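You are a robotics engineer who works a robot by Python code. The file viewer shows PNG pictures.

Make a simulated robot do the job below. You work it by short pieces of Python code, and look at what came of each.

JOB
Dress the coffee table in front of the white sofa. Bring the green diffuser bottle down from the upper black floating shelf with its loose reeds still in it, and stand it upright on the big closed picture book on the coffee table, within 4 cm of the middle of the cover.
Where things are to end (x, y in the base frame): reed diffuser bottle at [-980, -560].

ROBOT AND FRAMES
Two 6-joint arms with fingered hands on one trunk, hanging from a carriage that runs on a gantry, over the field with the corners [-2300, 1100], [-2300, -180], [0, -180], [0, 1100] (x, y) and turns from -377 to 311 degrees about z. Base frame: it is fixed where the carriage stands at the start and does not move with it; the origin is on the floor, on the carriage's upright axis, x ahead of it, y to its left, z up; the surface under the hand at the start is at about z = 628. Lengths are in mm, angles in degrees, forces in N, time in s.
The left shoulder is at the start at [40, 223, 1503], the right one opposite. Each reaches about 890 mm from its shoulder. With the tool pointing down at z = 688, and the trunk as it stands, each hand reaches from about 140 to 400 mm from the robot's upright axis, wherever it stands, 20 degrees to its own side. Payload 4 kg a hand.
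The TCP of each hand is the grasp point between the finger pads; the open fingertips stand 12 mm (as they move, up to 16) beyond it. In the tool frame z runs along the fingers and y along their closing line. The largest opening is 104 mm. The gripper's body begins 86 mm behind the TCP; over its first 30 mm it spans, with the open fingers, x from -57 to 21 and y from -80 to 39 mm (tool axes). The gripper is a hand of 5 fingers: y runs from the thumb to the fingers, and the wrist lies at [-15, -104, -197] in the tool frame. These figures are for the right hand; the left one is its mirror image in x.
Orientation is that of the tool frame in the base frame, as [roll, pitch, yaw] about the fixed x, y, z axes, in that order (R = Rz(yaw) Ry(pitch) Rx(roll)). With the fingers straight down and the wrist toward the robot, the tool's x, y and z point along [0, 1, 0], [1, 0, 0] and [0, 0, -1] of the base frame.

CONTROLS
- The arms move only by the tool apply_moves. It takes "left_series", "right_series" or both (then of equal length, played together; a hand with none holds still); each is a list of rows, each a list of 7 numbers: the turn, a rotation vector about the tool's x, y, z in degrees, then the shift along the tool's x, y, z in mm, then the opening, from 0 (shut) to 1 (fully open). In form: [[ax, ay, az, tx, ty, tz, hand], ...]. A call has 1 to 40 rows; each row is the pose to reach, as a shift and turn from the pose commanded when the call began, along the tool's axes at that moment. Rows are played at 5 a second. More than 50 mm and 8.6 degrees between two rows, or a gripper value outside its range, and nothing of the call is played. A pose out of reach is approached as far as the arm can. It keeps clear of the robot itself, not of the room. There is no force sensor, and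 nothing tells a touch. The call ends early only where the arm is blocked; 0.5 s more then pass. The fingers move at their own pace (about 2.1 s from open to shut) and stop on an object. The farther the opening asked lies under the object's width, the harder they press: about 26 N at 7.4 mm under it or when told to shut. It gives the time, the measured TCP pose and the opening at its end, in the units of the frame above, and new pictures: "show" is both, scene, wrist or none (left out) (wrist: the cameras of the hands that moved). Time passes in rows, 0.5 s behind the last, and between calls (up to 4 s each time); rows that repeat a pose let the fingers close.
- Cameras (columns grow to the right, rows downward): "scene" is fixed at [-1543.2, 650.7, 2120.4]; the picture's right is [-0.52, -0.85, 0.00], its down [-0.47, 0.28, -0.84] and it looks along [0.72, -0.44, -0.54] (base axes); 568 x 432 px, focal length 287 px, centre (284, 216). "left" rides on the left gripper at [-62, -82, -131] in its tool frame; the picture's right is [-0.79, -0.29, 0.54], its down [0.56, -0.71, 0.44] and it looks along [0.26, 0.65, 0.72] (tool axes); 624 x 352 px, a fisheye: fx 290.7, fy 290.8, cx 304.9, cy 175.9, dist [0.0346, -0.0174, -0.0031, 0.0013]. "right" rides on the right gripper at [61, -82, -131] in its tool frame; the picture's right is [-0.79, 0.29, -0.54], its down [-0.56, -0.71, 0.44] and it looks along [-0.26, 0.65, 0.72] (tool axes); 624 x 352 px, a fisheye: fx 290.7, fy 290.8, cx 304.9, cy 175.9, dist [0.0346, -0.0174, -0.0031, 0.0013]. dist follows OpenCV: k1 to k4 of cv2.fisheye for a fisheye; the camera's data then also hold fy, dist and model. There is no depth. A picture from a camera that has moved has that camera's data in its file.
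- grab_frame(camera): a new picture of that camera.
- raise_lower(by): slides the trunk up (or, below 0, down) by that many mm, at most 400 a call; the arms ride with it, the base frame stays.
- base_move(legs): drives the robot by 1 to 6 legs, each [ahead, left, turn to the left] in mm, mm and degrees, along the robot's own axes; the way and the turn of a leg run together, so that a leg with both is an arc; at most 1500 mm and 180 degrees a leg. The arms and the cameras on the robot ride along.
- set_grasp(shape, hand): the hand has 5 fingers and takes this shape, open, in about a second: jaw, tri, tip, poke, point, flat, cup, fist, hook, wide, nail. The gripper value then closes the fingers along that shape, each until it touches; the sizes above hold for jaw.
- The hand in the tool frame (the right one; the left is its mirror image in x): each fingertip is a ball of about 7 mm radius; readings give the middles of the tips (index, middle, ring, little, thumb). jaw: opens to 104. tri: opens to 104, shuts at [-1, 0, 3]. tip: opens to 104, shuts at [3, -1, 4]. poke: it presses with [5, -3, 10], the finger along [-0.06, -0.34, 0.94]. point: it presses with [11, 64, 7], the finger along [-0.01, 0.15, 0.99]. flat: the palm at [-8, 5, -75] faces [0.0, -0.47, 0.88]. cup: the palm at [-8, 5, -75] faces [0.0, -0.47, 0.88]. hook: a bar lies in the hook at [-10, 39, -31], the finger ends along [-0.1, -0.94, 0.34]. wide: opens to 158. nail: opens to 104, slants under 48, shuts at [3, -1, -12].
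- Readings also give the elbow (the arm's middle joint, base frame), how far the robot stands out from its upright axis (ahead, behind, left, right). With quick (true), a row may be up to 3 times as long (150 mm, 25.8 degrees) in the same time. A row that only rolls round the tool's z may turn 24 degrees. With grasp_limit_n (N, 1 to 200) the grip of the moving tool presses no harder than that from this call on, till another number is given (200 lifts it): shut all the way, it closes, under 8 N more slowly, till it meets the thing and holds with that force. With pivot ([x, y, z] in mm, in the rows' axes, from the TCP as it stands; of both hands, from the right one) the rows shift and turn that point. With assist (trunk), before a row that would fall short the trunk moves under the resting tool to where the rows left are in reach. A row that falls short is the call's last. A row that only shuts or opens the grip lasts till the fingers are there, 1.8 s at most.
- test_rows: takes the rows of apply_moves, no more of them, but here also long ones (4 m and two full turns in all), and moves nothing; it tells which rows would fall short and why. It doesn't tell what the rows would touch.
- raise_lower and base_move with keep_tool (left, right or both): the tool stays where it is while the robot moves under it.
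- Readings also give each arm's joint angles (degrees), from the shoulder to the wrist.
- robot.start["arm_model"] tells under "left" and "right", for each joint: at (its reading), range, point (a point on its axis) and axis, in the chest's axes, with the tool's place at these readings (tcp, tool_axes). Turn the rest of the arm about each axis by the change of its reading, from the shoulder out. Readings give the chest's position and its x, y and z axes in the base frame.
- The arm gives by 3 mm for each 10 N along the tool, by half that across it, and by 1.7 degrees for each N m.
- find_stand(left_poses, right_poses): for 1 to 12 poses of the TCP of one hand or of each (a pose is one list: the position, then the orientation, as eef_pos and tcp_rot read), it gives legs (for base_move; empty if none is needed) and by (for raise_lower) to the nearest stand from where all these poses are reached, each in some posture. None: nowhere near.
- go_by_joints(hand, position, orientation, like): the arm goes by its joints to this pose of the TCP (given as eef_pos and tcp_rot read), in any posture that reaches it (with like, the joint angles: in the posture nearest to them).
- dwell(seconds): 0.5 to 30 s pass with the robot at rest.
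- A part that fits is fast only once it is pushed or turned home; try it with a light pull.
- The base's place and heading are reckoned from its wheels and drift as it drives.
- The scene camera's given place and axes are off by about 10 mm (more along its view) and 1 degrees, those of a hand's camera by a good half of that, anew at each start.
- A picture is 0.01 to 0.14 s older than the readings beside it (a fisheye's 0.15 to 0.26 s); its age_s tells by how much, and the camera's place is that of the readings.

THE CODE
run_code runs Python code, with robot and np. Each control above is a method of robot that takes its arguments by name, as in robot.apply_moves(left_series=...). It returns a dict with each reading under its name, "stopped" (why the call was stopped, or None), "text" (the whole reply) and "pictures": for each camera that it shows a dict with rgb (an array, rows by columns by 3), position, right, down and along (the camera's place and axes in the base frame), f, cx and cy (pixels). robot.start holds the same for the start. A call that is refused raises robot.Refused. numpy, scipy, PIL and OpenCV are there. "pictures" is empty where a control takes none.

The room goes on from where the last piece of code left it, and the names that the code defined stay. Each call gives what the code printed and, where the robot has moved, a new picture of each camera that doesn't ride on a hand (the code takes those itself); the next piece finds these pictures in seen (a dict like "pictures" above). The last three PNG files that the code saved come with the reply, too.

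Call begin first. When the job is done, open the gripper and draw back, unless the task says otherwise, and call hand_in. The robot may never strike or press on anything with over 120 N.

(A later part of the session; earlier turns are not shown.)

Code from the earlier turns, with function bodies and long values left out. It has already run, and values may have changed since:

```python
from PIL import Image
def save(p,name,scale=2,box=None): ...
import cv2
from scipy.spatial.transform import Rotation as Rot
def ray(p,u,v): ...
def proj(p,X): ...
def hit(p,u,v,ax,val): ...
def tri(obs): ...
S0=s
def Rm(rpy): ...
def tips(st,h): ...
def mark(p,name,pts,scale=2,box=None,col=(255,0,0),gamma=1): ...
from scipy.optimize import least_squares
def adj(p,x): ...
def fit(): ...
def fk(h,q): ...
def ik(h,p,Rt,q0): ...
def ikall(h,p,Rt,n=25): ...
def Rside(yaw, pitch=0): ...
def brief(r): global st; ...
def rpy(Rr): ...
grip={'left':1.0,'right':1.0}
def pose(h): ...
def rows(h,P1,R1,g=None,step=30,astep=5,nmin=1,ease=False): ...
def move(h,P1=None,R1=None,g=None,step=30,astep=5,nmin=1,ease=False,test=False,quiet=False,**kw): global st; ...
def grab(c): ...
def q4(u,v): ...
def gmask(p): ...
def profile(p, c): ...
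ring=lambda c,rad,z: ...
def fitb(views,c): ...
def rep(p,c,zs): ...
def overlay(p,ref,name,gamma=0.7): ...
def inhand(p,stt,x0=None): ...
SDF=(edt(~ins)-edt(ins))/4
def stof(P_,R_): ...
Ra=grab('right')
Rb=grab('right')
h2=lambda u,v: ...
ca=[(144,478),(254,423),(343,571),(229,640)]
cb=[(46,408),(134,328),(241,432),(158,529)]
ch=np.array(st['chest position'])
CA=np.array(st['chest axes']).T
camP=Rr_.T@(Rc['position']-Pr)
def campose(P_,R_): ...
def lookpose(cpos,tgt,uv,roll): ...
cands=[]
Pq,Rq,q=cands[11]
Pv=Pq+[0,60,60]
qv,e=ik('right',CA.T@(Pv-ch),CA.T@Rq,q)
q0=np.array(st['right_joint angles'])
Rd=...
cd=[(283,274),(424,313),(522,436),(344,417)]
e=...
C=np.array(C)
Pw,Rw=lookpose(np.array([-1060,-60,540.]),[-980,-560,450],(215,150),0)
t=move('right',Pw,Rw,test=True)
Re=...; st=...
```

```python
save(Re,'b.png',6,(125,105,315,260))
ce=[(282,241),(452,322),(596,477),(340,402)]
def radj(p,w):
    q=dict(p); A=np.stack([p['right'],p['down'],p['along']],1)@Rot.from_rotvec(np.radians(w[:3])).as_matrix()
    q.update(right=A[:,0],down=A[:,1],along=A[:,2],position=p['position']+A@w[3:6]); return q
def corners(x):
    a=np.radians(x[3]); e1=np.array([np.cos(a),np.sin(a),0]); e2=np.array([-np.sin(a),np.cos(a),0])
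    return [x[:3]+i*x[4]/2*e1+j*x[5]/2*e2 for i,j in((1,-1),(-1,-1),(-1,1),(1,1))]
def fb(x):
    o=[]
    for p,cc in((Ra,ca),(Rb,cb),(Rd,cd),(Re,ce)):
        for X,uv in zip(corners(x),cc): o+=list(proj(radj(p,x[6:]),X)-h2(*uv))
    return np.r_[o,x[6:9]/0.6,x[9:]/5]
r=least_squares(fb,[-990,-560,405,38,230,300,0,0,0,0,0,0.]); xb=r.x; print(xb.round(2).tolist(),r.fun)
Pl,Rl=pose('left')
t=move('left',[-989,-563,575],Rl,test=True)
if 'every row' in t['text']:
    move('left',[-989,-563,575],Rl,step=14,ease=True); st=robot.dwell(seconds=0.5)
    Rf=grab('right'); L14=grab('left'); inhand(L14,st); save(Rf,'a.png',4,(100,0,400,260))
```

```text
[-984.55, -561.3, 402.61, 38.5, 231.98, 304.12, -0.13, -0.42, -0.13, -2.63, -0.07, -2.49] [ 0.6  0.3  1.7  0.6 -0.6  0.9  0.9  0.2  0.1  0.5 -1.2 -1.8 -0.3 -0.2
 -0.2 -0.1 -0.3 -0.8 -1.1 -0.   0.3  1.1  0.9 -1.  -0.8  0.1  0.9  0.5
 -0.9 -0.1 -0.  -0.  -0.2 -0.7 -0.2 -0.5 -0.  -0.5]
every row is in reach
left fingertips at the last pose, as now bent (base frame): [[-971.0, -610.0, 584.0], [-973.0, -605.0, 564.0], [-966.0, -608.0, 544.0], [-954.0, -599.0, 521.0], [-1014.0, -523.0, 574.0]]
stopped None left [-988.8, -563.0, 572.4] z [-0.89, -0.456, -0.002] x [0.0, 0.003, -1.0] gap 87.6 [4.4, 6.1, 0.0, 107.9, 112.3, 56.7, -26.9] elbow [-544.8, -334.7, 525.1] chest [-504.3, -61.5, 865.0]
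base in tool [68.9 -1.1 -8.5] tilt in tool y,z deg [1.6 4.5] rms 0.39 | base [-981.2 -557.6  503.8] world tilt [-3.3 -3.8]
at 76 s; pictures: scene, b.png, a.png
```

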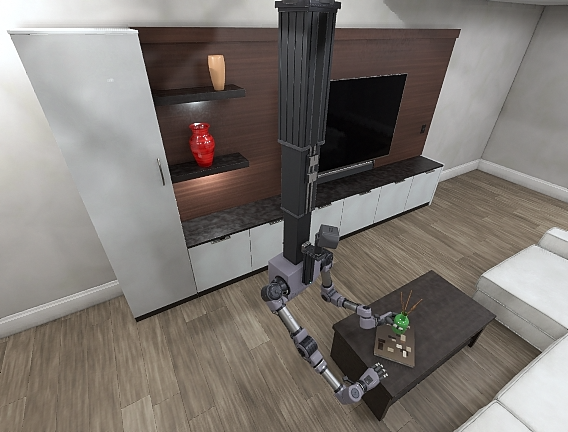

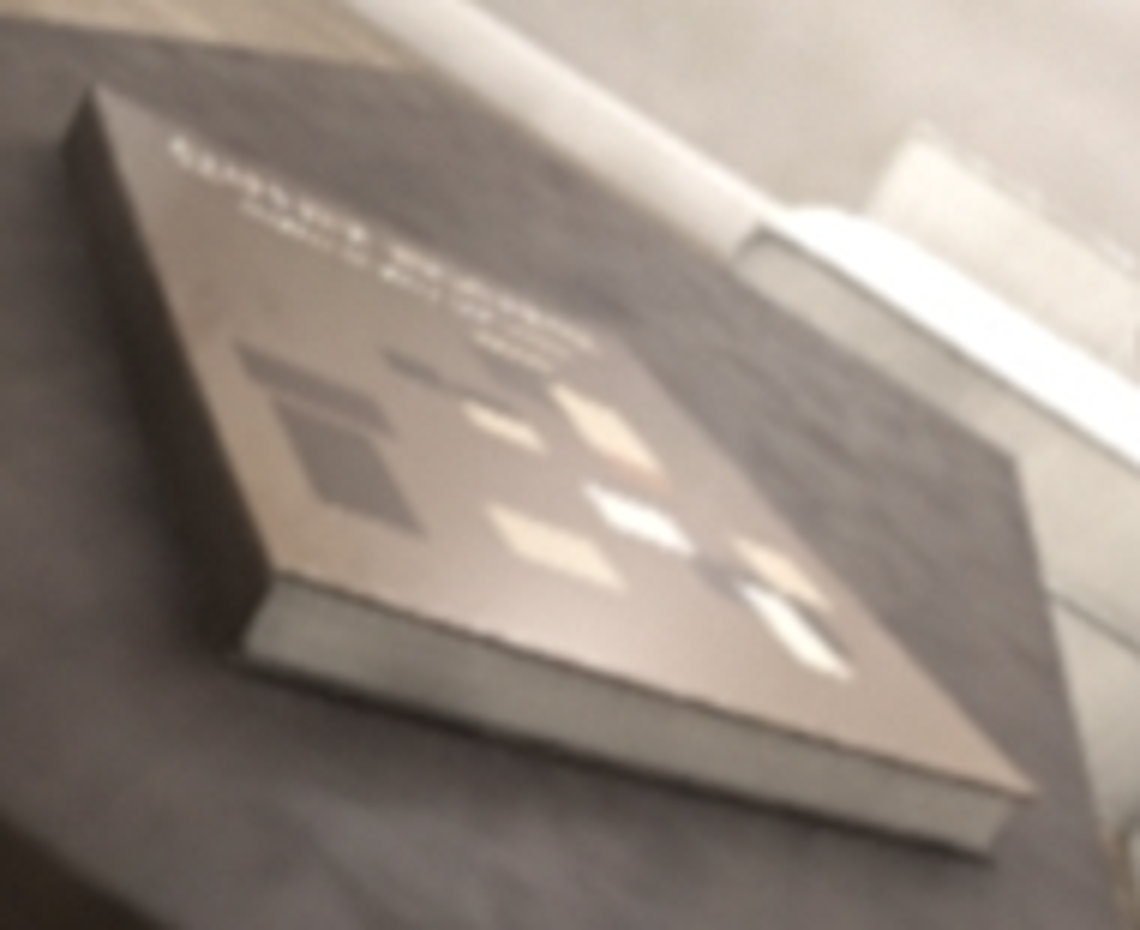

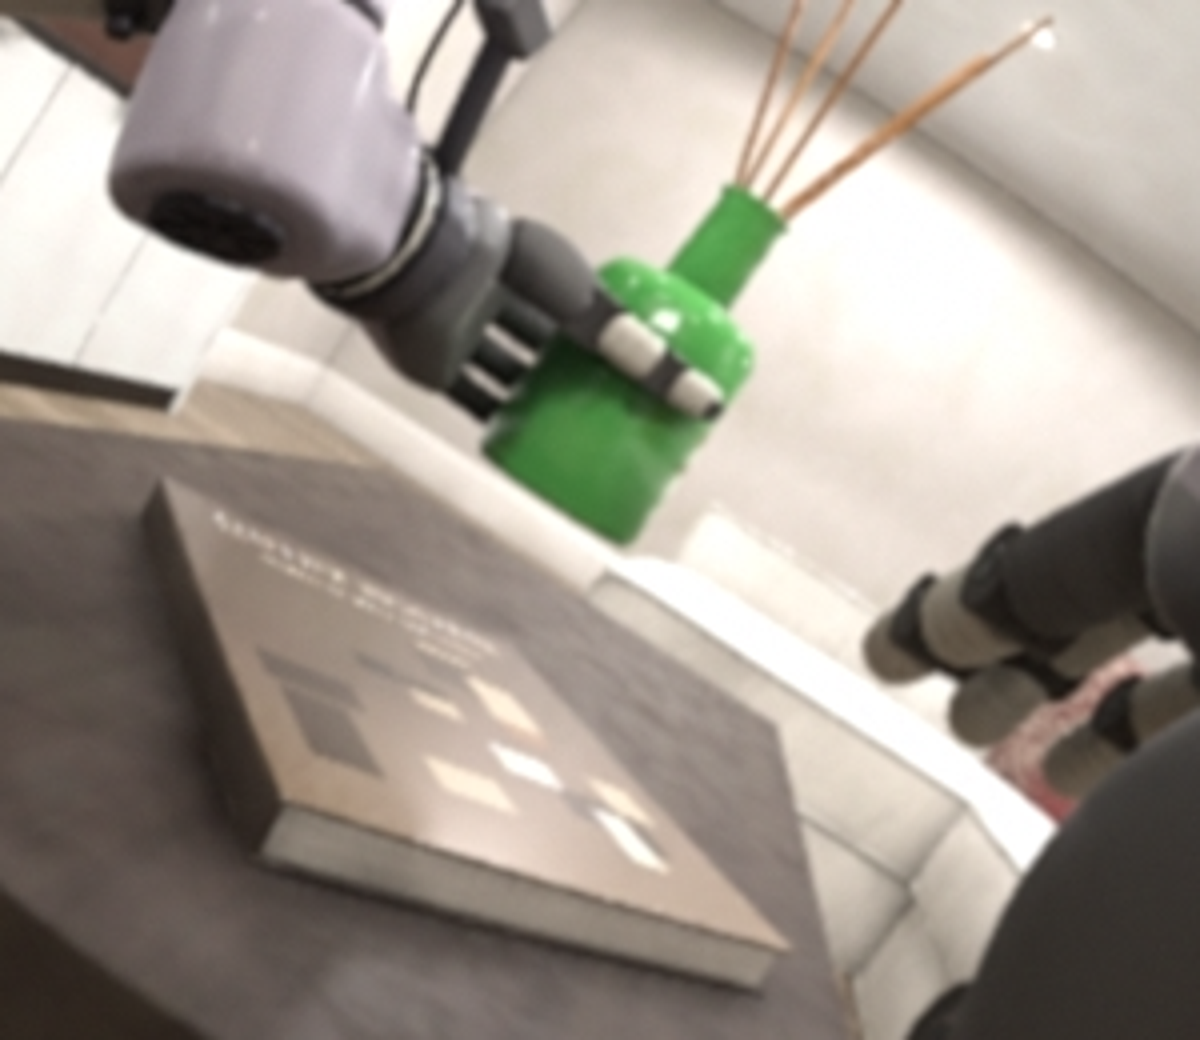

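```python
from scipy.ndimage import map_coordinates
RF=radj(Rf,xb[6:])
ch=np.array(st['chest position']); CA=np.array(st['chest axes']).T
f=fk('left',st['left_joint angles']); W=ch+f[2]@CA.T; print(W[3:])
print('housing bottom',tri([(RF,100+214/4-.5,228/4-.5)]+[(RF,100+214/4-.5,228/4-.5)])[0] if False else '')
o,d=ray(RF,100+214/4-.5,228/4-.5); t=((W[5][:2]-o[:2])@d[:2])/(d[:2]@d[:2]); print('housing bottom centre',o+t*d)
def resid(p,pts,b,a):
    rr=[ray(p,u,v) for u,v in pts]; o=rr[0][0]; D=np.array([d for _,d in rr]); dist=np.linalg.norm(b+70*a-o)
    ts=np.linspace(dist-70,dist+70,281); X=o+ts[None,:,None]*D[:,None,:]-b
    h=X@a; rad=np.linalg.norm(X-h[...,None]*a,axis=2)
    return map_coordinates(SDF,[(h.ravel()+60)*4,rad.ravel()*4],order=1,mode='nearest').reshape(h.shape).min(1)
def allgreen(p):
    a=p['rgb'].astype(float); m=((a[...,1]-a[...,0]>14)&(a[...,1]-a[...,2]>14)).astype(np.uint8)
    cs,_=cv2.findContours(m,cv2.RETR_EXTERNAL,cv2.CHAIN_APPROX_NONE); return np.concatenate([c[:,0,:] for c in cs if len(c)>40])
def fit2(views,x0):
    ax=lambda x:np.array([x[3],x[4],1])/np.linalg.norm([x[3],x[4],1])
    P_=[allgreen(p) for p in views]; x=np.array(x0,float)
    for thr in (7,3,1.8):
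        sel=[pts[resid(p,pts,x[:3],ax(x))>-thr] for p,pts in zip(views,P_)]
        r=least_squares(lambda x:np.concatenate([resid(p,pts,x[:3],ax(x))+0.5*np.linalg.norm(p['position']-x[:3])/290 for p,pts in zip(views,sel)]),x,loss='soft_l1',f_scale=.5,x_scale=[1,1,1,.01,.01],diff_step=None); x=r.x
    print('base',x[:3],'tilt x,y deg',np.degrees(x[3:]),'rms',np.sqrt(np.mean(r.fun**2)).round(2),[len(s_) for s_ in sel]); return x[:3],ax(x)
b,a=fit2([L14,RF],[-981,-558,503,-.03,-.03])
def rings(b,a):
    e1=np.cross(a,[1,0,0]); e1/=np.linalg.norm(e1); e2=np.cross(a,e1)
    return [b+h*a+r_*(np.cos(t)*e1+np.sin(t)*e2) for h,r_ in((3,39),(94,41),(158,17)) for t in np.linspace(0,6.28,14)]
mark(RF,'a.png',rings(b,a)+corners(xb)+[xb[:3]],4,(100,0,400,260)); mark(L14,'b.png',rings(b,a))
```

```text
[[-541.8 -335.6  526. ]
 [-642.4 -357.6  535.5]
 [-859.1 -380.   559.1]
 [-883.2 -429.5  558.8]]
housing bottom 
housing bottom centre [-874.1 -388.4  529.3]
base [-983.1 -561.5  503.6] tilt x,y deg [-1.7 -0.8] rms 0.46 [500, 88]
at 76 s; pictures: a.png, b.png
```

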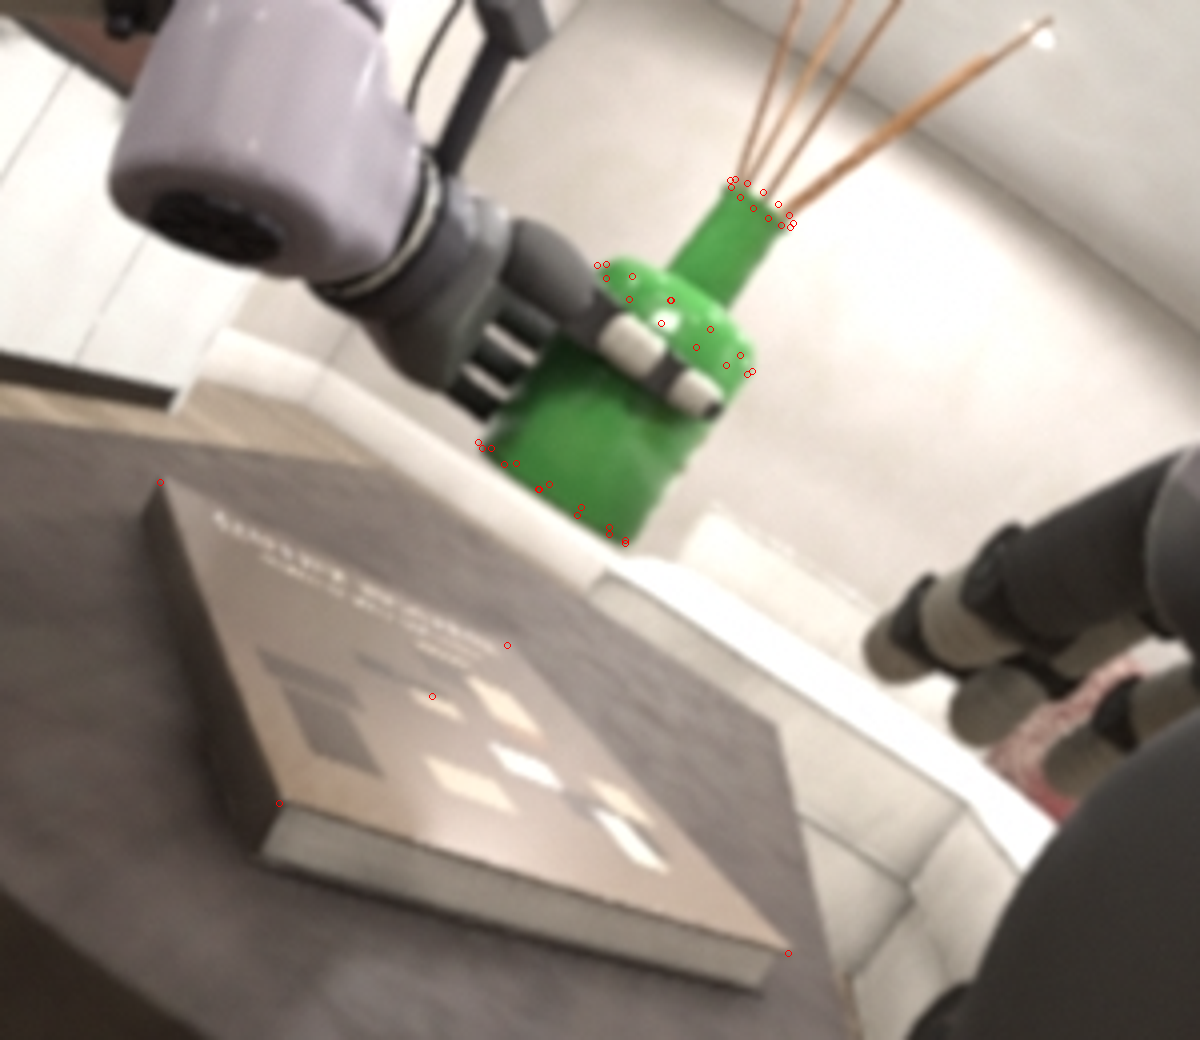

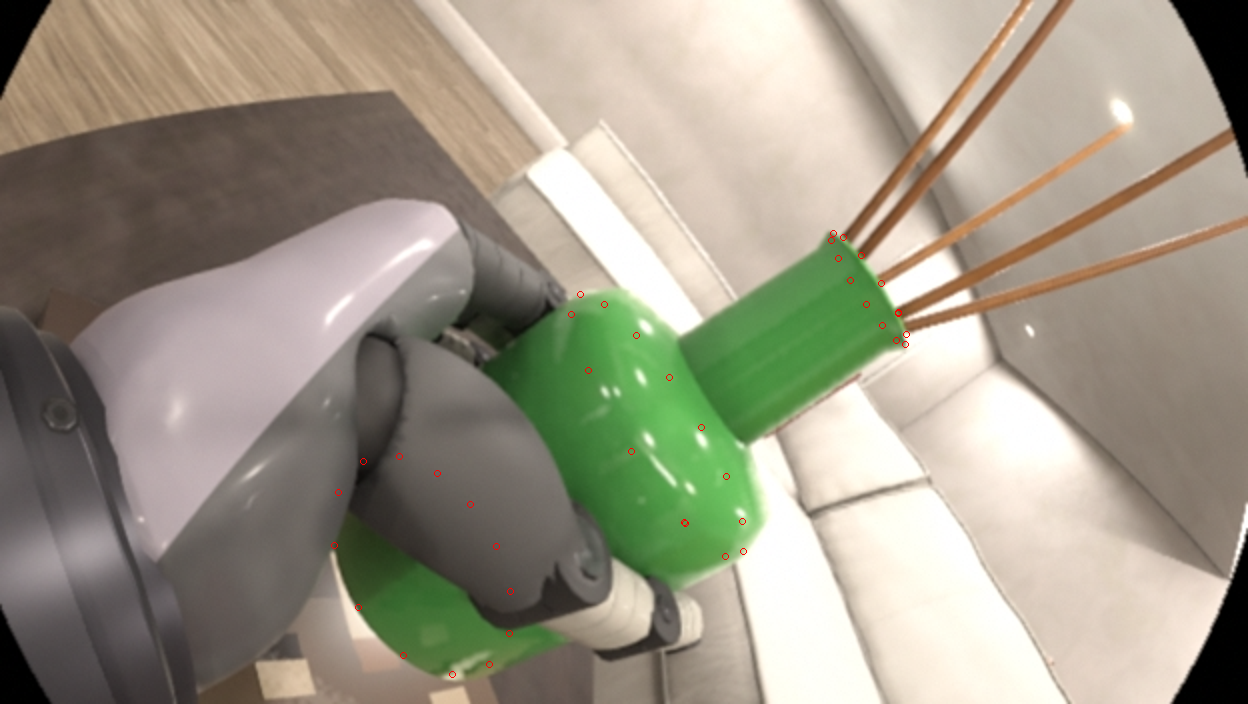

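```python
Pl,Rl=pose('left'); bt=Rl.T@(b-Pl); print(bt)
w=np.cross(a,[0,0,1]); Rn=Rot.from_rotvec(w*0.9).as_matrix()@Rl
T=np.array([-983.0,-561.0,402.6])
move('left',T+[0,0,15]-Rn@bt,Rn,step=9,ease=True); st=robot.dwell(seconds=0.5)
Rg_=radj(grab('right'),xb[6:]); L15=grab('left'); Pl,Rl=pose('left')
b,a=fit2([L15,Rg_],np.r_[Pl+Rl@bt,0,0]); print('in tool',Rl.T@(b-Pl))
mark(Rg_,'a.png',rings(b,a)+corners(xb)+[xb[:3]],4,(100,0,400,260))
```

```text
[69.   1.5 -5. ]
stopped None left [-987.3, -561.6, 487.8] z [-0.891, -0.452, 0.027] x [-0.027, -0.006, -1.0] gap 87.6 [4.5, 2.3, 0.0, 92.1, 96.3, 51.7, -6.4] elbow [-548.1, -312.4, 525.5] chest [-504.2, -61.6, 865.0]
base [-982.7 -559.6  418.4] tilt x,y deg [-0.4 -0.3] rms 0.45 [467, 102]
in tool [69.5  0.7 -6.3]
at 80 s; pictures: scene, a.png
```

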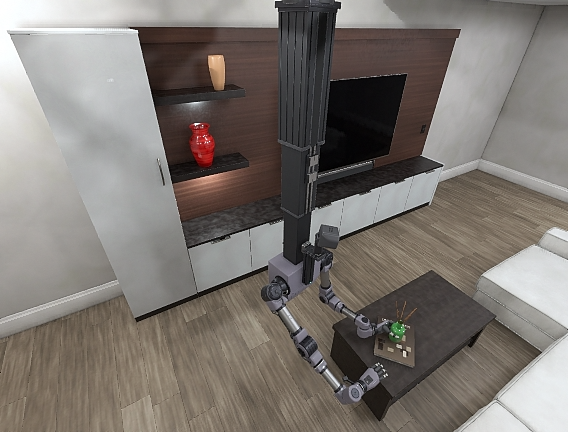

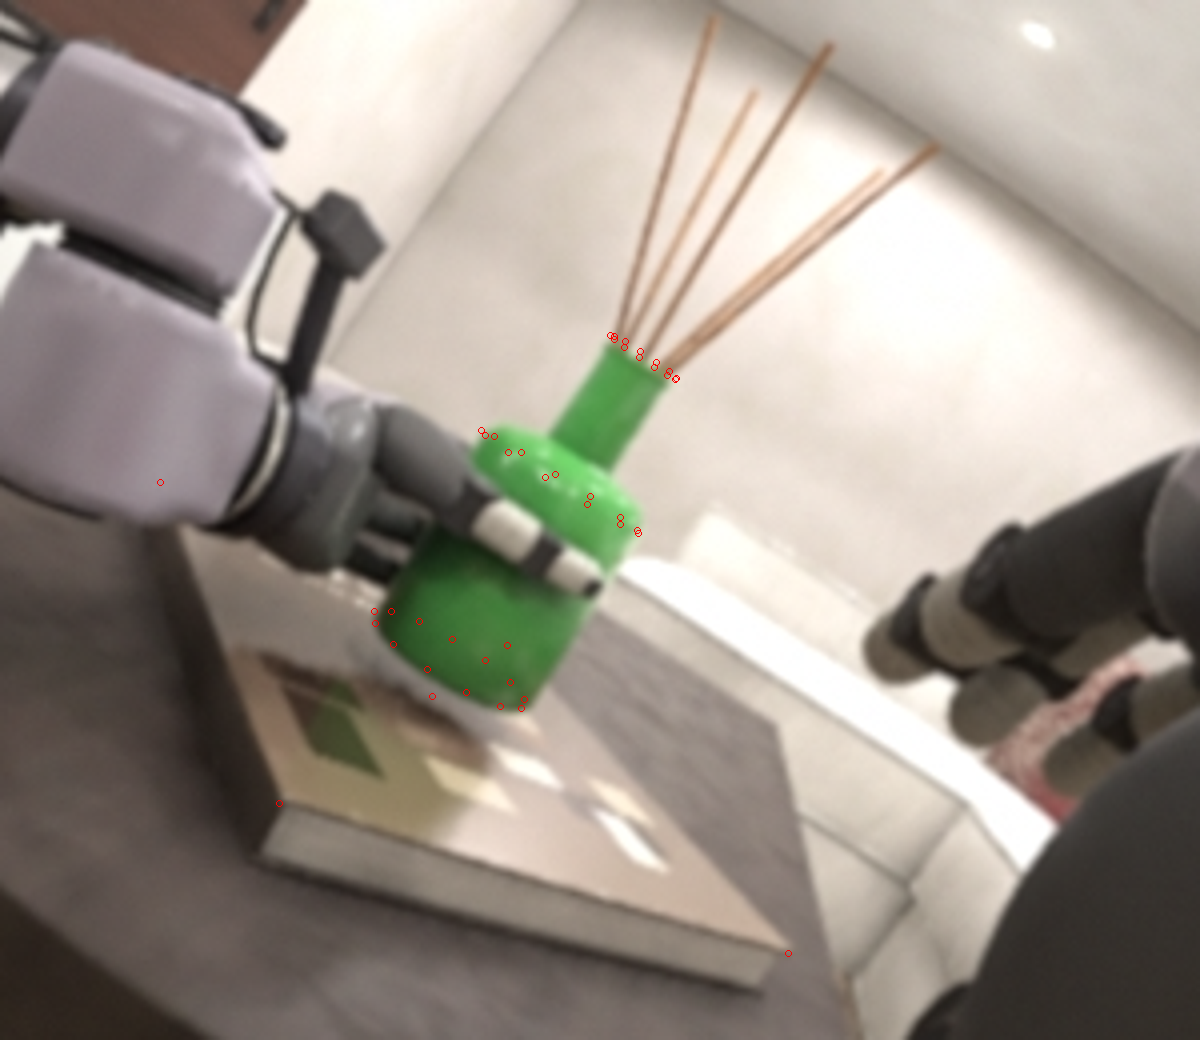

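```python
def gc(p,box):
    a=p['rgb'].astype(float)[box[1]:box[3],box[0]:box[2]]; w=np.clip((a[...,1]-np.maximum(a[...,0],a[...,2])-8)/25,0,1)
    yy,xx=np.mgrid[:w.shape[0],:w.shape[1]]; return np.array([(w*xx).sum(),(w*yy).sum()])/w.sum()
def stepdown(dz):
    global st
    Pl,Rl=pose('left'); dp=Rl.T@np.array([0,0,-dz]); n=max(2,int(abs(dz)/2))
    st=robot.apply_moves(left_series=[[0,0,0,*map(float,dp*(i+1)/n),grip['left']] for i in range(n)]+[[0,0,0,*map(float,dp),grip['left']]])
    l=grab('left'); r_=grab('right'); Pl,Rl=pose('left')
    print(dz,st['stopped'],Pl,'pitch',np.degrees(Rl[2,2]).round(2),'roll',np.degrees(Rl[2,1]).round(2),'L',gc(l,(290,90,470,300)).round(2).tolist(),'R',gc(r_,(190,70,290,170)).round(2).tolist(),st['left_finger_gap'])
    return l,r_
print(gc(L15,(290,90,470,300)).round(2).tolist(),gc(Rg_,(190,70,290,170)).round(2).tolist())
for dz in (7,3,2,2): l,r_=stepdown(dz)
save(r_,'a.png',6,(140,60,340,240))
```

```text
[65.12, 112.99] [43.26, 63.08]
7 None [-987.8 -561.1  480.2] pitch 1.55 roll -0.4 L [65.34, 112.52] R [41.72, 64.86] 87.7
3 None [-986.9 -561.7  479.2] pitch 1.55 roll -0.4 L [65.34, 112.55] R [40.75, 65.41] 87.7
2 None [-986.5 -560.8  475.5] pitch 1.55 roll -0.4 L [65.35, 112.55] R [40.32, 65.74] 87.7
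2 None [-986.  -562.9  473.4] pitch 1.55 roll -0.4 L [65.42, 112.42] R [40.33, 66.18] 87.7
at 84 s; pictures: scene, a.png
```

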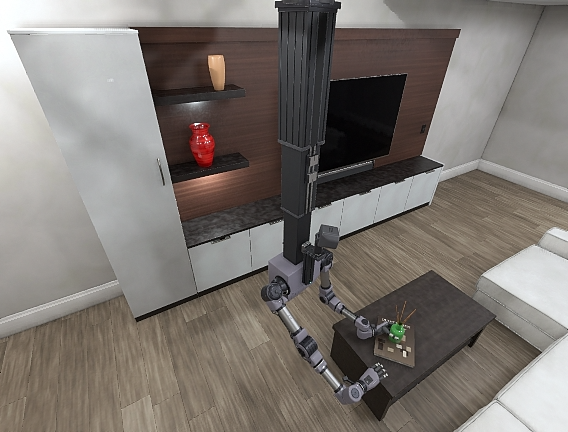

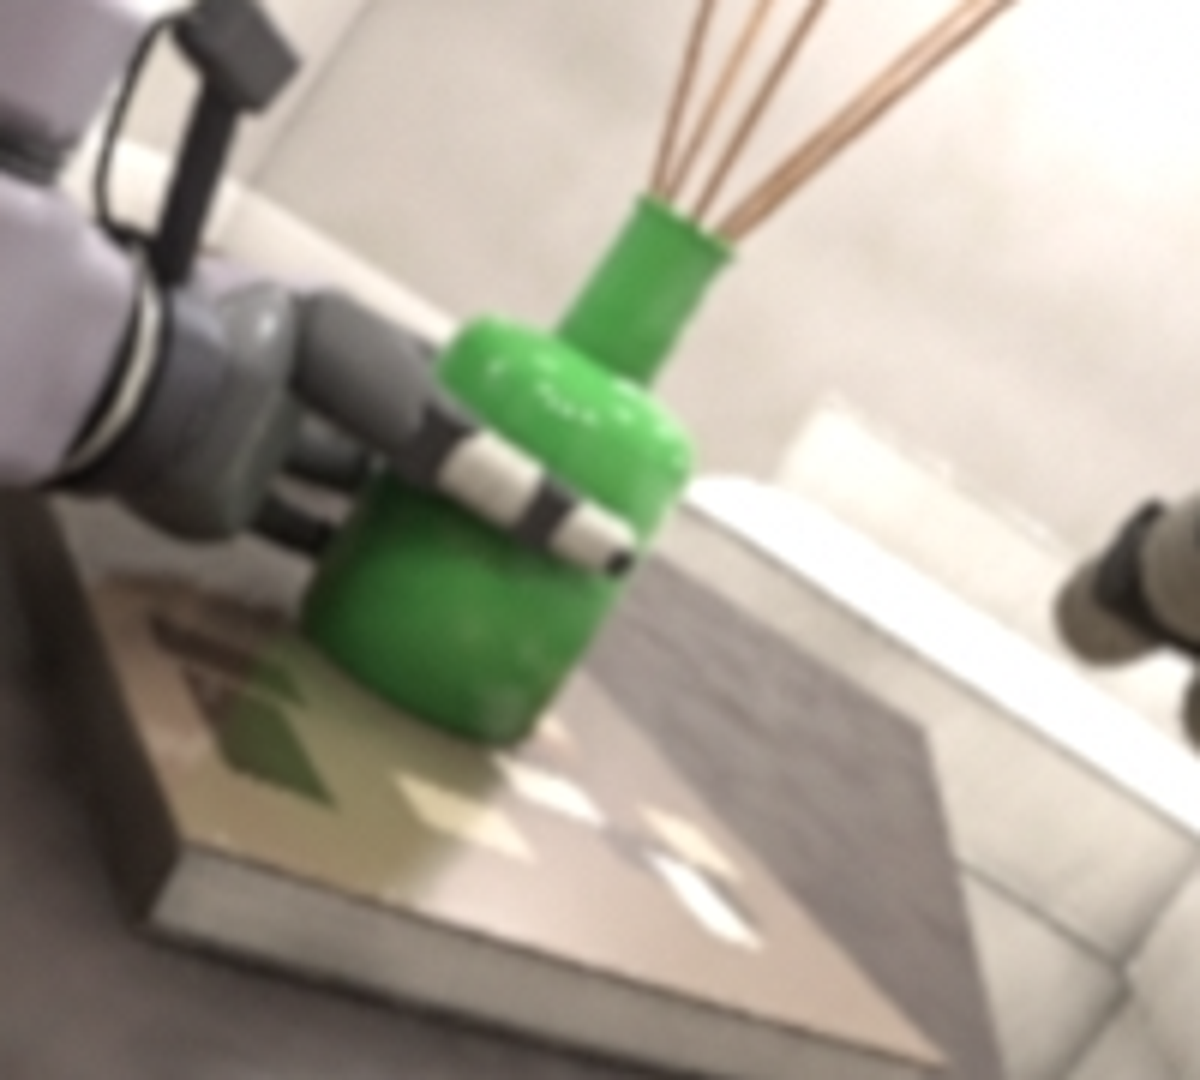

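```python
ref=gc(l,(290,90,470,300)); p0=np.degrees(pose('left')[1][2,2])
for i in range(4):
    l,r_=stepdown(1.5)
    if np.linalg.norm(gc(l,(290,90,470,300))-ref)>0.6 or abs(np.degrees(pose('left')[1][2,2])-p0)>0.25: break
print(st['left_fingertips'])
Pl,Rl=pose('left'); b,a=fit2([l,radj(r_,xb[6:])],np.r_[Pl+Rl@bt,0,0])
save(r_,'a.png',6,(140,60,340,240))
```

```text
1.5 None [-988.3 -561.5  473.1] pitch 1.37 roll -0.28 L [65.57, 112.18] R [40.25, 66.36] 87.7
1.5 None [-988.7 -561.4  472.8] pitch 1.27 roll -0.27 L [65.66, 112.17] R [40.51, 66.37] 87.7
[[-10.1, 51.5, 5.0], [10.4, 45.1, 4.1], [30.1, 51.0, -0.1], [52.2, 48.0, -14.6], [-1.5, -47.2, 3.6]]
base [-983.4 -561.6  403.5] tilt x,y deg [-0.6 -0.2] rms 0.47 [462, 80]
at 86 s; pictures: scene, a.png
```

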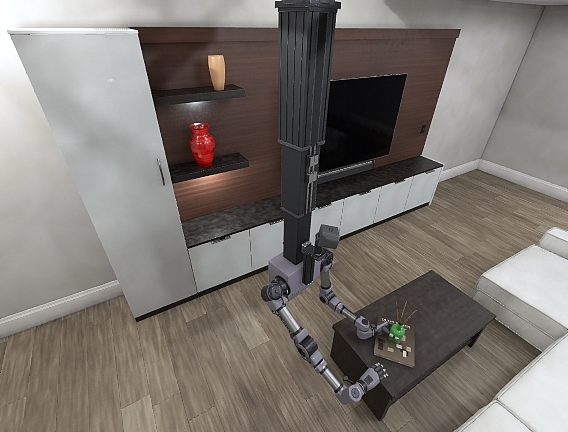

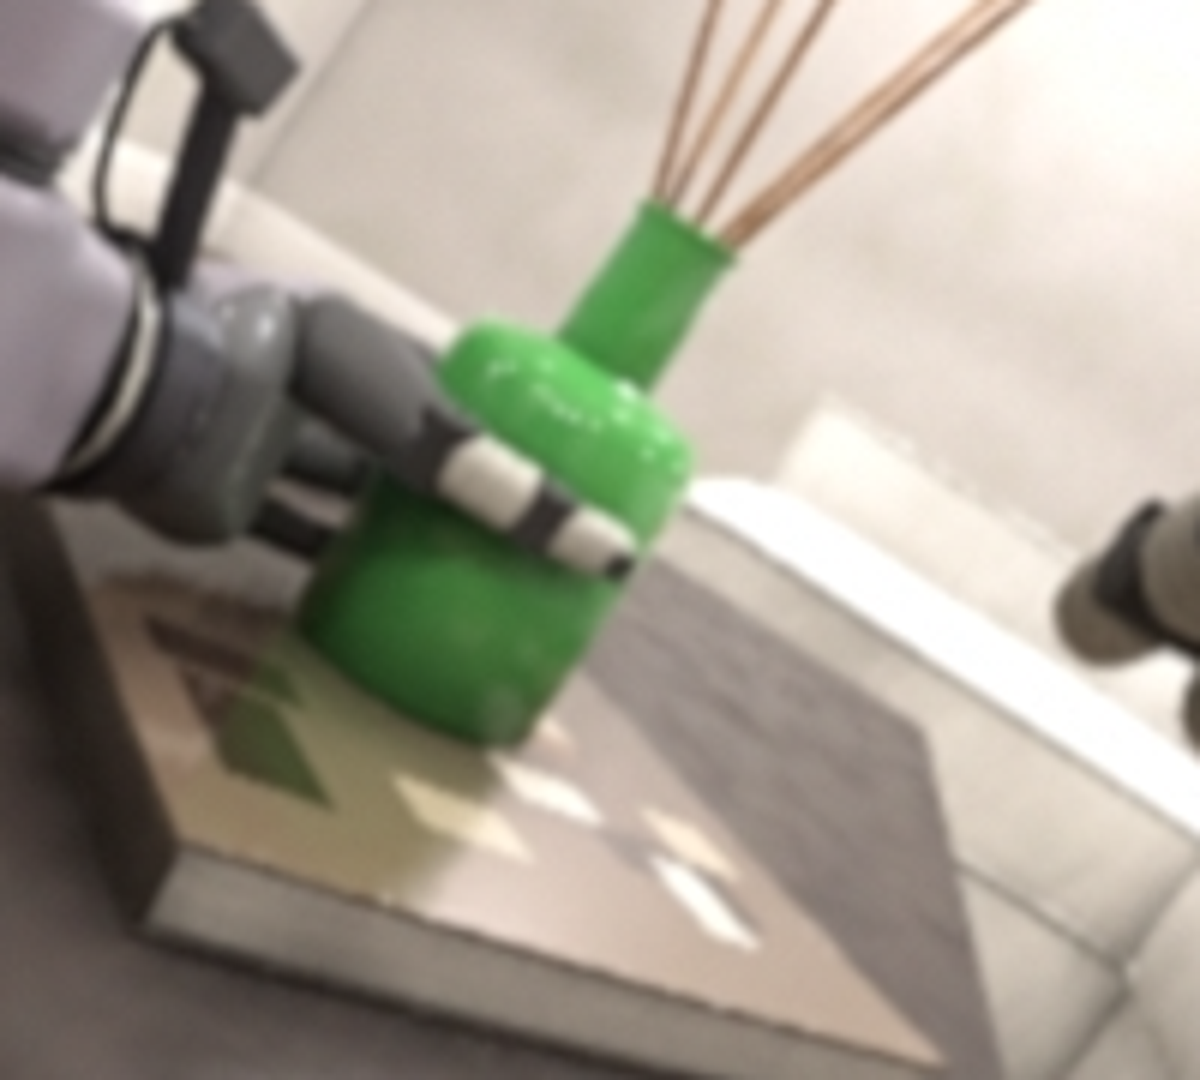

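```python
l,r2=stepdown(1.5)
Pl,Rl=pose('left'); b,a=fit2([l,radj(r2,xb[6:])],np.r_[Pl+Rl@bt,0,0]); print(st['left_fingertips'])
save(r2,'a.png',6,(140,60,340,240))
```

```text
1.5 None [-987.4 -563.   472.7] pitch 1.28 roll -0.24 L [65.86, 111.98] R [40.39, 66.33] 87.7
base [-983.3 -561.4  403.5] tilt x,y deg [-0.7 -0.3] rms 0.52 [461, 70]
[[-10.1, 51.5, 5.0], [10.4, 45.1, 4.1], [30.1, 51.0, -0.1], [52.2, 48.0, -14.6], [-1.5, -47.2, 3.6]]
at 87 s; pictures: scene, a.png
```

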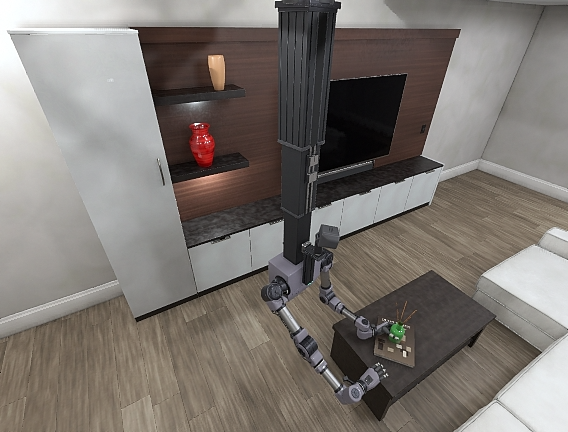

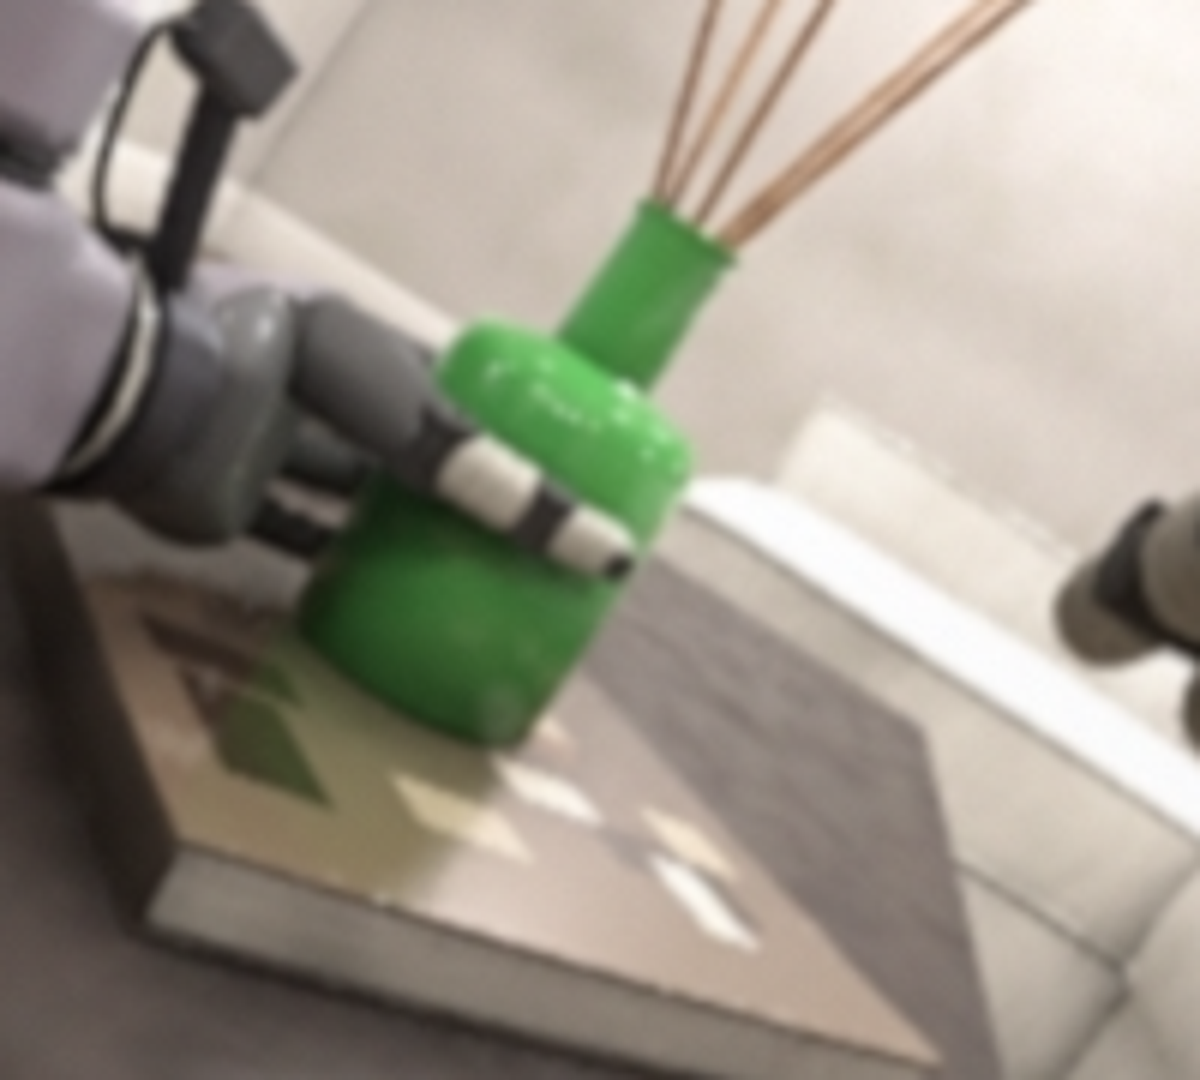

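```python
Pl,Rl=pose('left'); dp=Rl.T@np.array([0,0,2.5])
st=robot.apply_moves(left_series=[[0,0,0,*map(float,dp),g] for g in (0.5,0.7,0.78,0.82,0.86,0.9,0.94,0.97,1,1,1)]); grip['left']=1.0
print(st['stopped'],st['left_eef_pos'],st['left_finger_gap'],st['left_fingertips'])
l=grab('left'); r3=grab('right'); Pl,Rl=pose('left'); b,a=fit2([l,radj(r3,xb[6:])],np.r_[b,0,0]); print(Rl.T@(b+70*a-Pl))
save(r3,'a.png',6,(140,60,340,240)); save(l,'b.png',2)
```

```text
None [-987.1, -562.6, 472.4] 103.0 [[-10.6, 56.1, 4.3], [9.8, 59.2, 3.6], [30.8, 59.2, 0.3], [54.2, 51.6, -16.2], [-0.5, -59.1, 1.4]]
base [-983.7 -562.2  402.7] tilt x,y deg [-0.7 -0.7] rms 0.43 [449, 88]
[-0.4  1.6 -2. ]
at 98 s; pictures: scene, a.png, b.png
```

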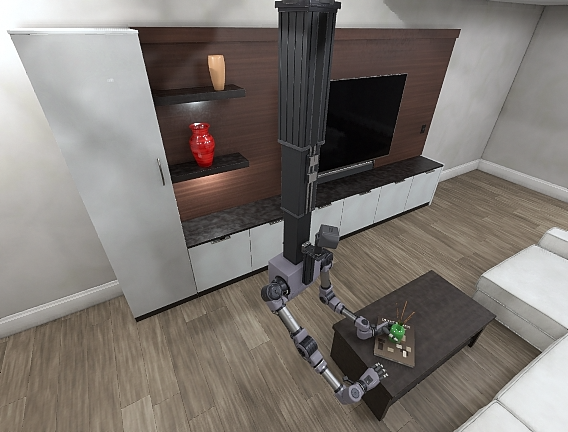

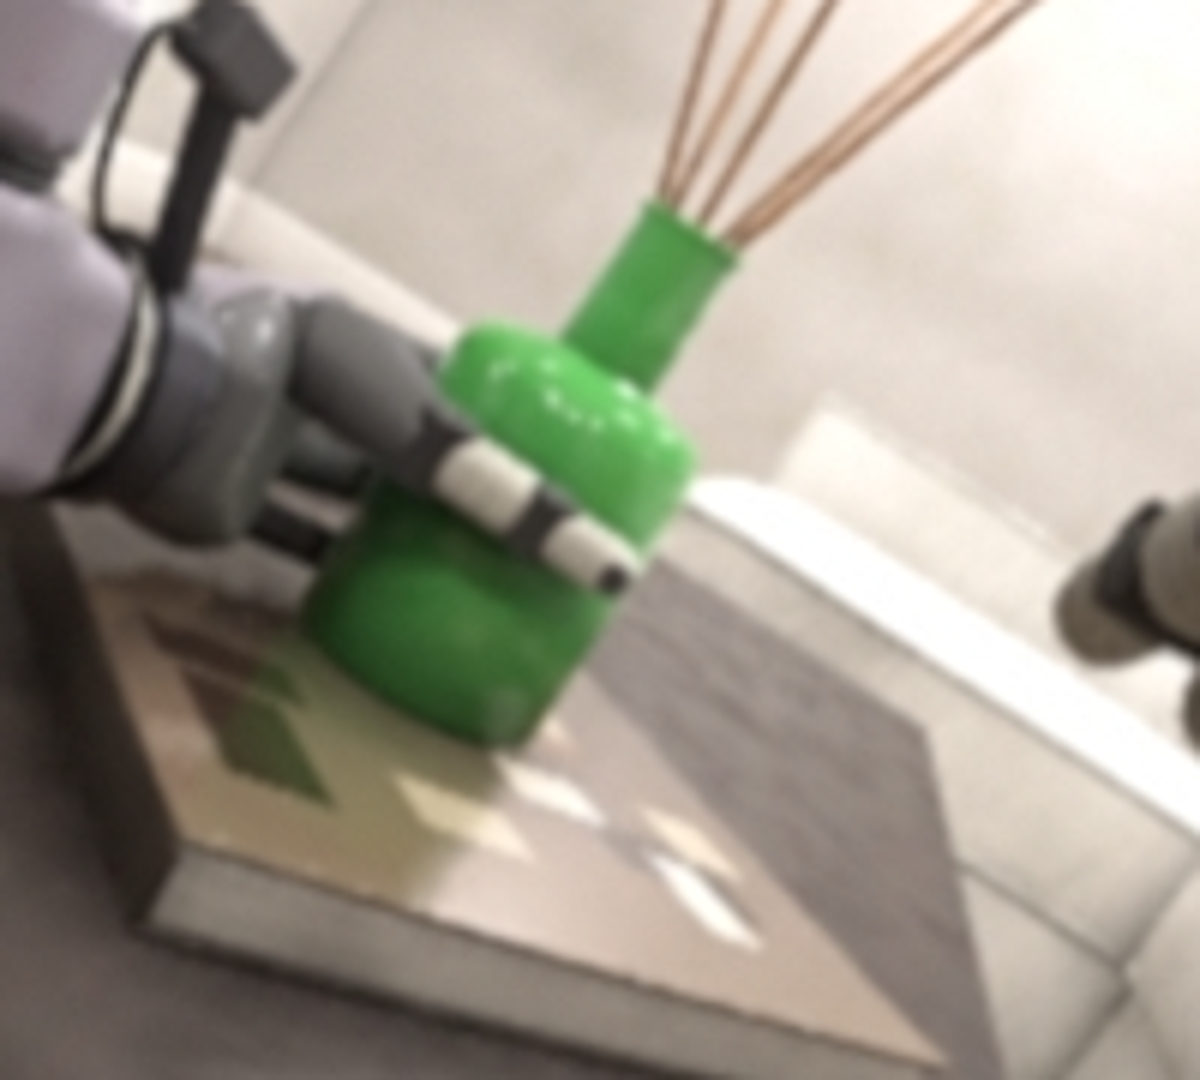

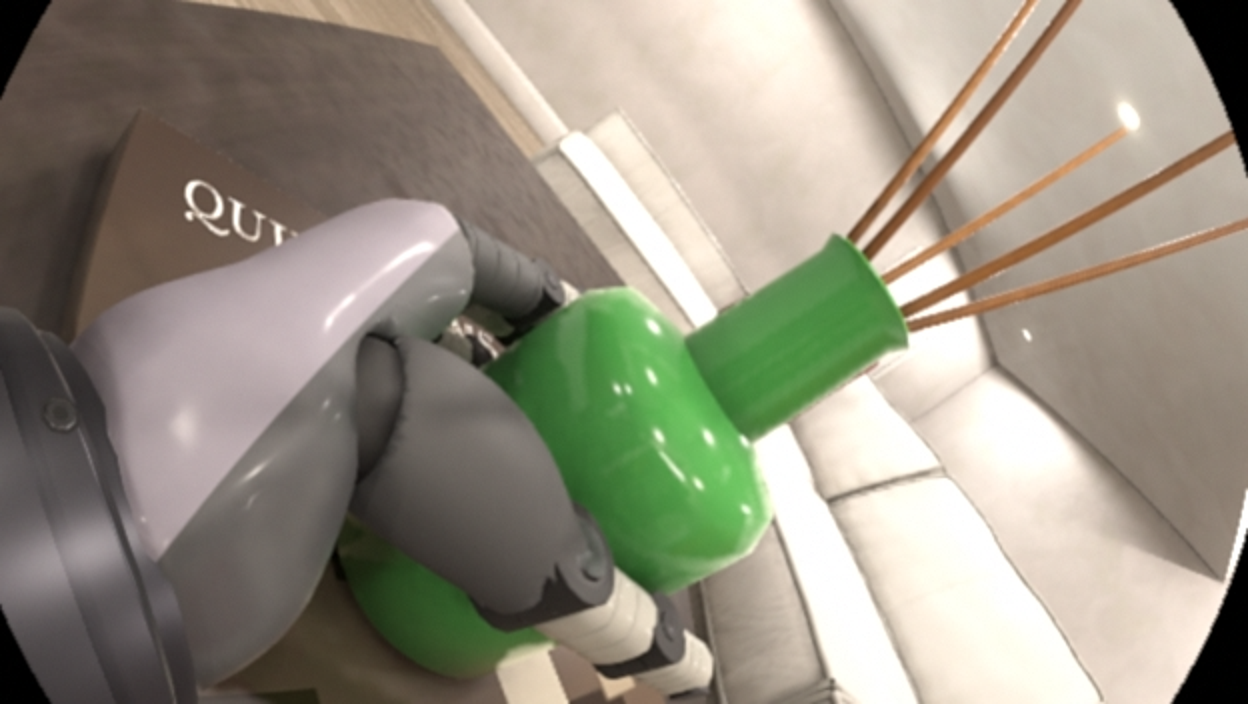

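```python
Pl,Rl=pose('left'); zh=Rl[:,2].copy(); zh[2]=0; zh/=np.linalg.norm(zh)
Pt=Pl-110*zh+[0,0,12]+1.5*Rl[:,1]
t=move('left',Pt,None,test=True)
if 'every row' in t['text']:
    move('left',Pt,None,step=9,ease=True); st=robot.dwell(seconds=0.5)
    l=grab('left'); r4=radj(grab('right'),xb[6:]); b,a=fit2([l,r4],np.r_[b,0,0])
    mark(r4,'a.png',corners(xb),4,(100,0,400,260)); save(l,'b.png',2)
```

```text
every row is in reach
left fingertips at the last pose, as now bent (base frame): [[-866.0, -566.0, 495.0], [-866.0, -568.0, 474.0], [-863.0, -566.0, 453.0], [-853.0, -552.0, 429.0], [-917.0, -462.0, 484.0]]
stopped None left [-889.5, -513.5, 484.9] z [-0.891, -0.452, 0.027] x [-0.027, -0.007, -1.0] gap 103.0 [-13.4, -2.4, 0.0, 109.5, 91.4, 50.8, -5.8] elbow [-449.4, -262.8, 522.9] chest [-505.4, -61.4, 865.8]
base [-986.  -564.4  401.6] tilt x,y deg [0.2 0.6] rms 0.66 [326, 116]
at 103 s; pictures: scene, a.png, b.png
```

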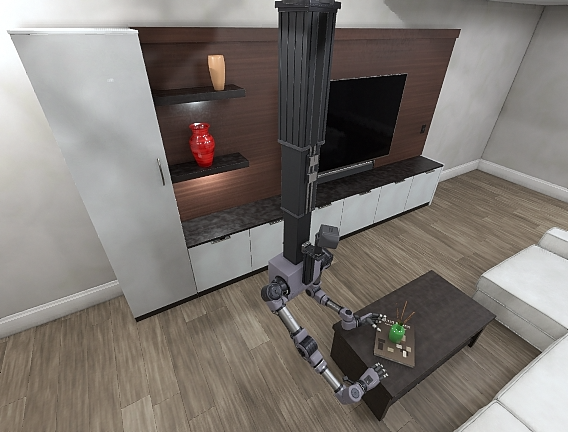

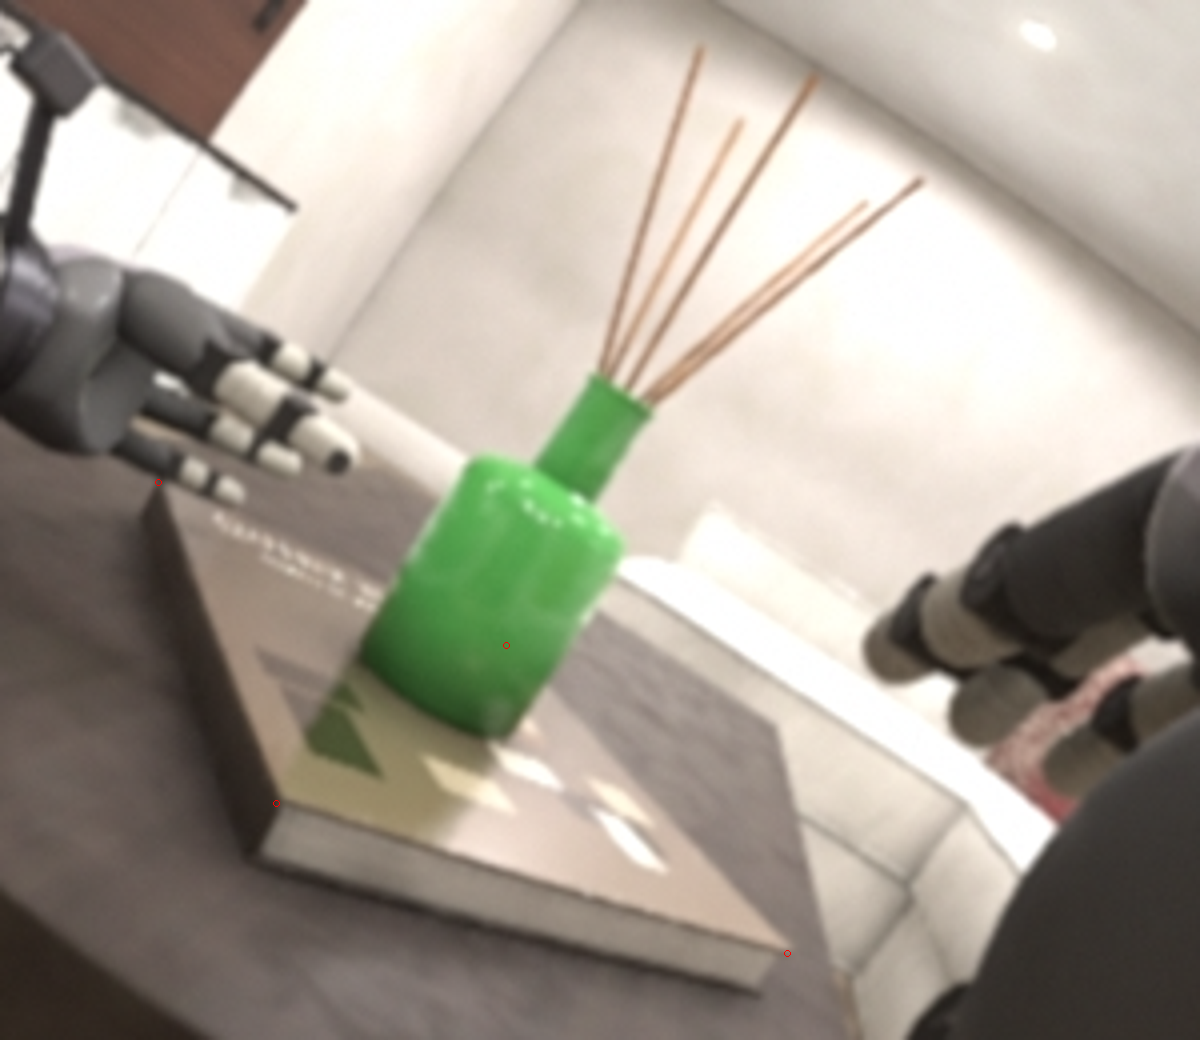

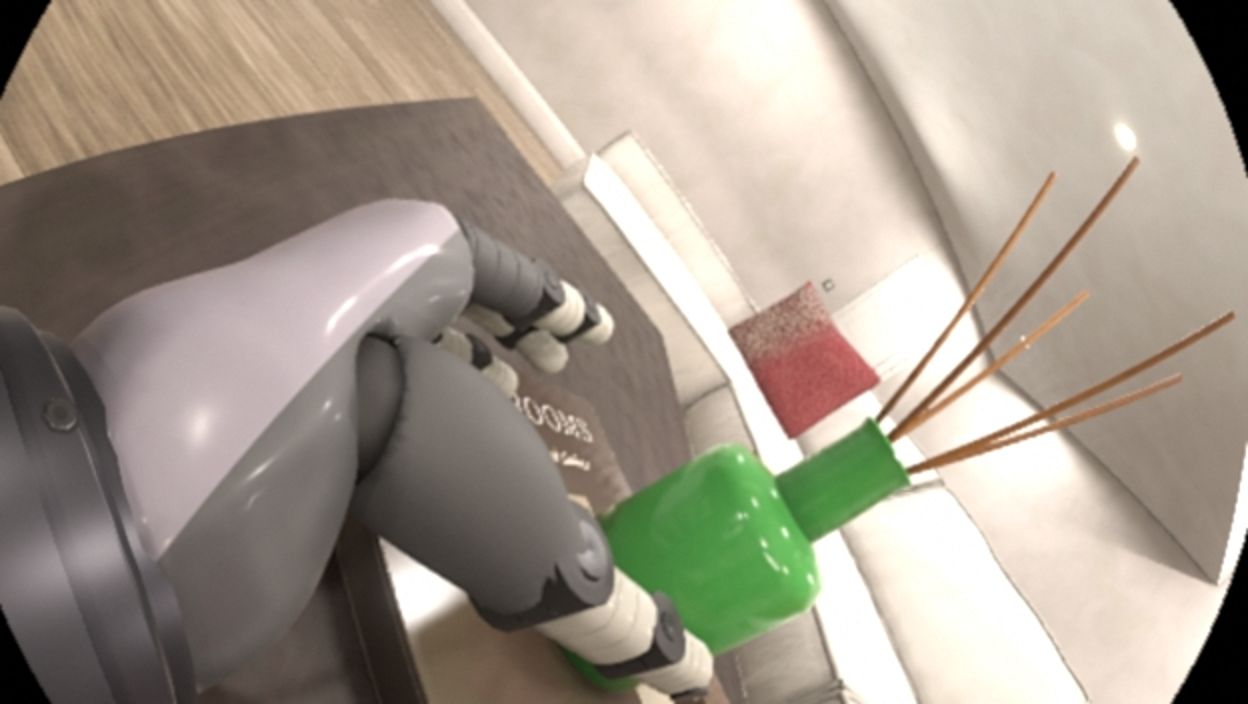

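```python
r=robot.raise_lower(by=50); print(r['stopped'])
r=robot.base_move(legs=[[-170,0,0]]); print(r['stopped'])
r=brief(robot.raise_lower(by=280)); st=robot.dwell(seconds=3)
r5=radj(grab('right'),xb[6:]); mark(r5,'a.png',corners(xb)+[xb[:3]],2)
S=grab('scene'); save(S,'b.png',6,(330,270,480,400))
b2,a2=fit2([r4,r5],np.r_[b,0,0]); print('off centre',np.linalg.norm(b2[:2]-xb[:2]))
im=Image.new('RGB',(1000,800)); 
for i,p in enumerate((S0,S)): im.paste(Image.fromarray(p['rgb']).crop((150,30,250,190)).resize((500,800),Image.BICUBIC),(500*i,0))
im.save('c.png')
```

```text
None
None
stopped None; time 110.5; left_eef_pos [-719.3, -475.8, 812.5]; left_tcp_rot [-12.9, 88.4, -166.0]; left_finger_gap 103.0; left_joint angles [-13.4, -2.3, 0.0, 109.7, 91.6, 50.8, -6.2]; left_elbow [-281.9, -227.4, 854.6]; right_eef_pos [-933.4, -181.8, 828.5]; right_tcp_rot [136.2, -2.9, 6.0]; right_joint angles [47.3, -2.4, 0.0, 20.9, -97.3, 78.8, 72.4]; right_elbow [-688.4, 113.4, 981.5]; robot x, y, heading [-337.9, -21.4, -167.4]; chest position [-337.2, -23.9, 1194.3]; trunk travel left (down, up) [-448.0, 352.0]; stands out [685.0, 94.0, 429.0, 281.0]; 
base [-983.  -559.   402.4] tilt x,y deg [-0.3 -6.7] rms 1.06 [145, 96]
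off centre 2.734975180427129
at 113 s; pictures: scene, a.png, b.png, c.png
```

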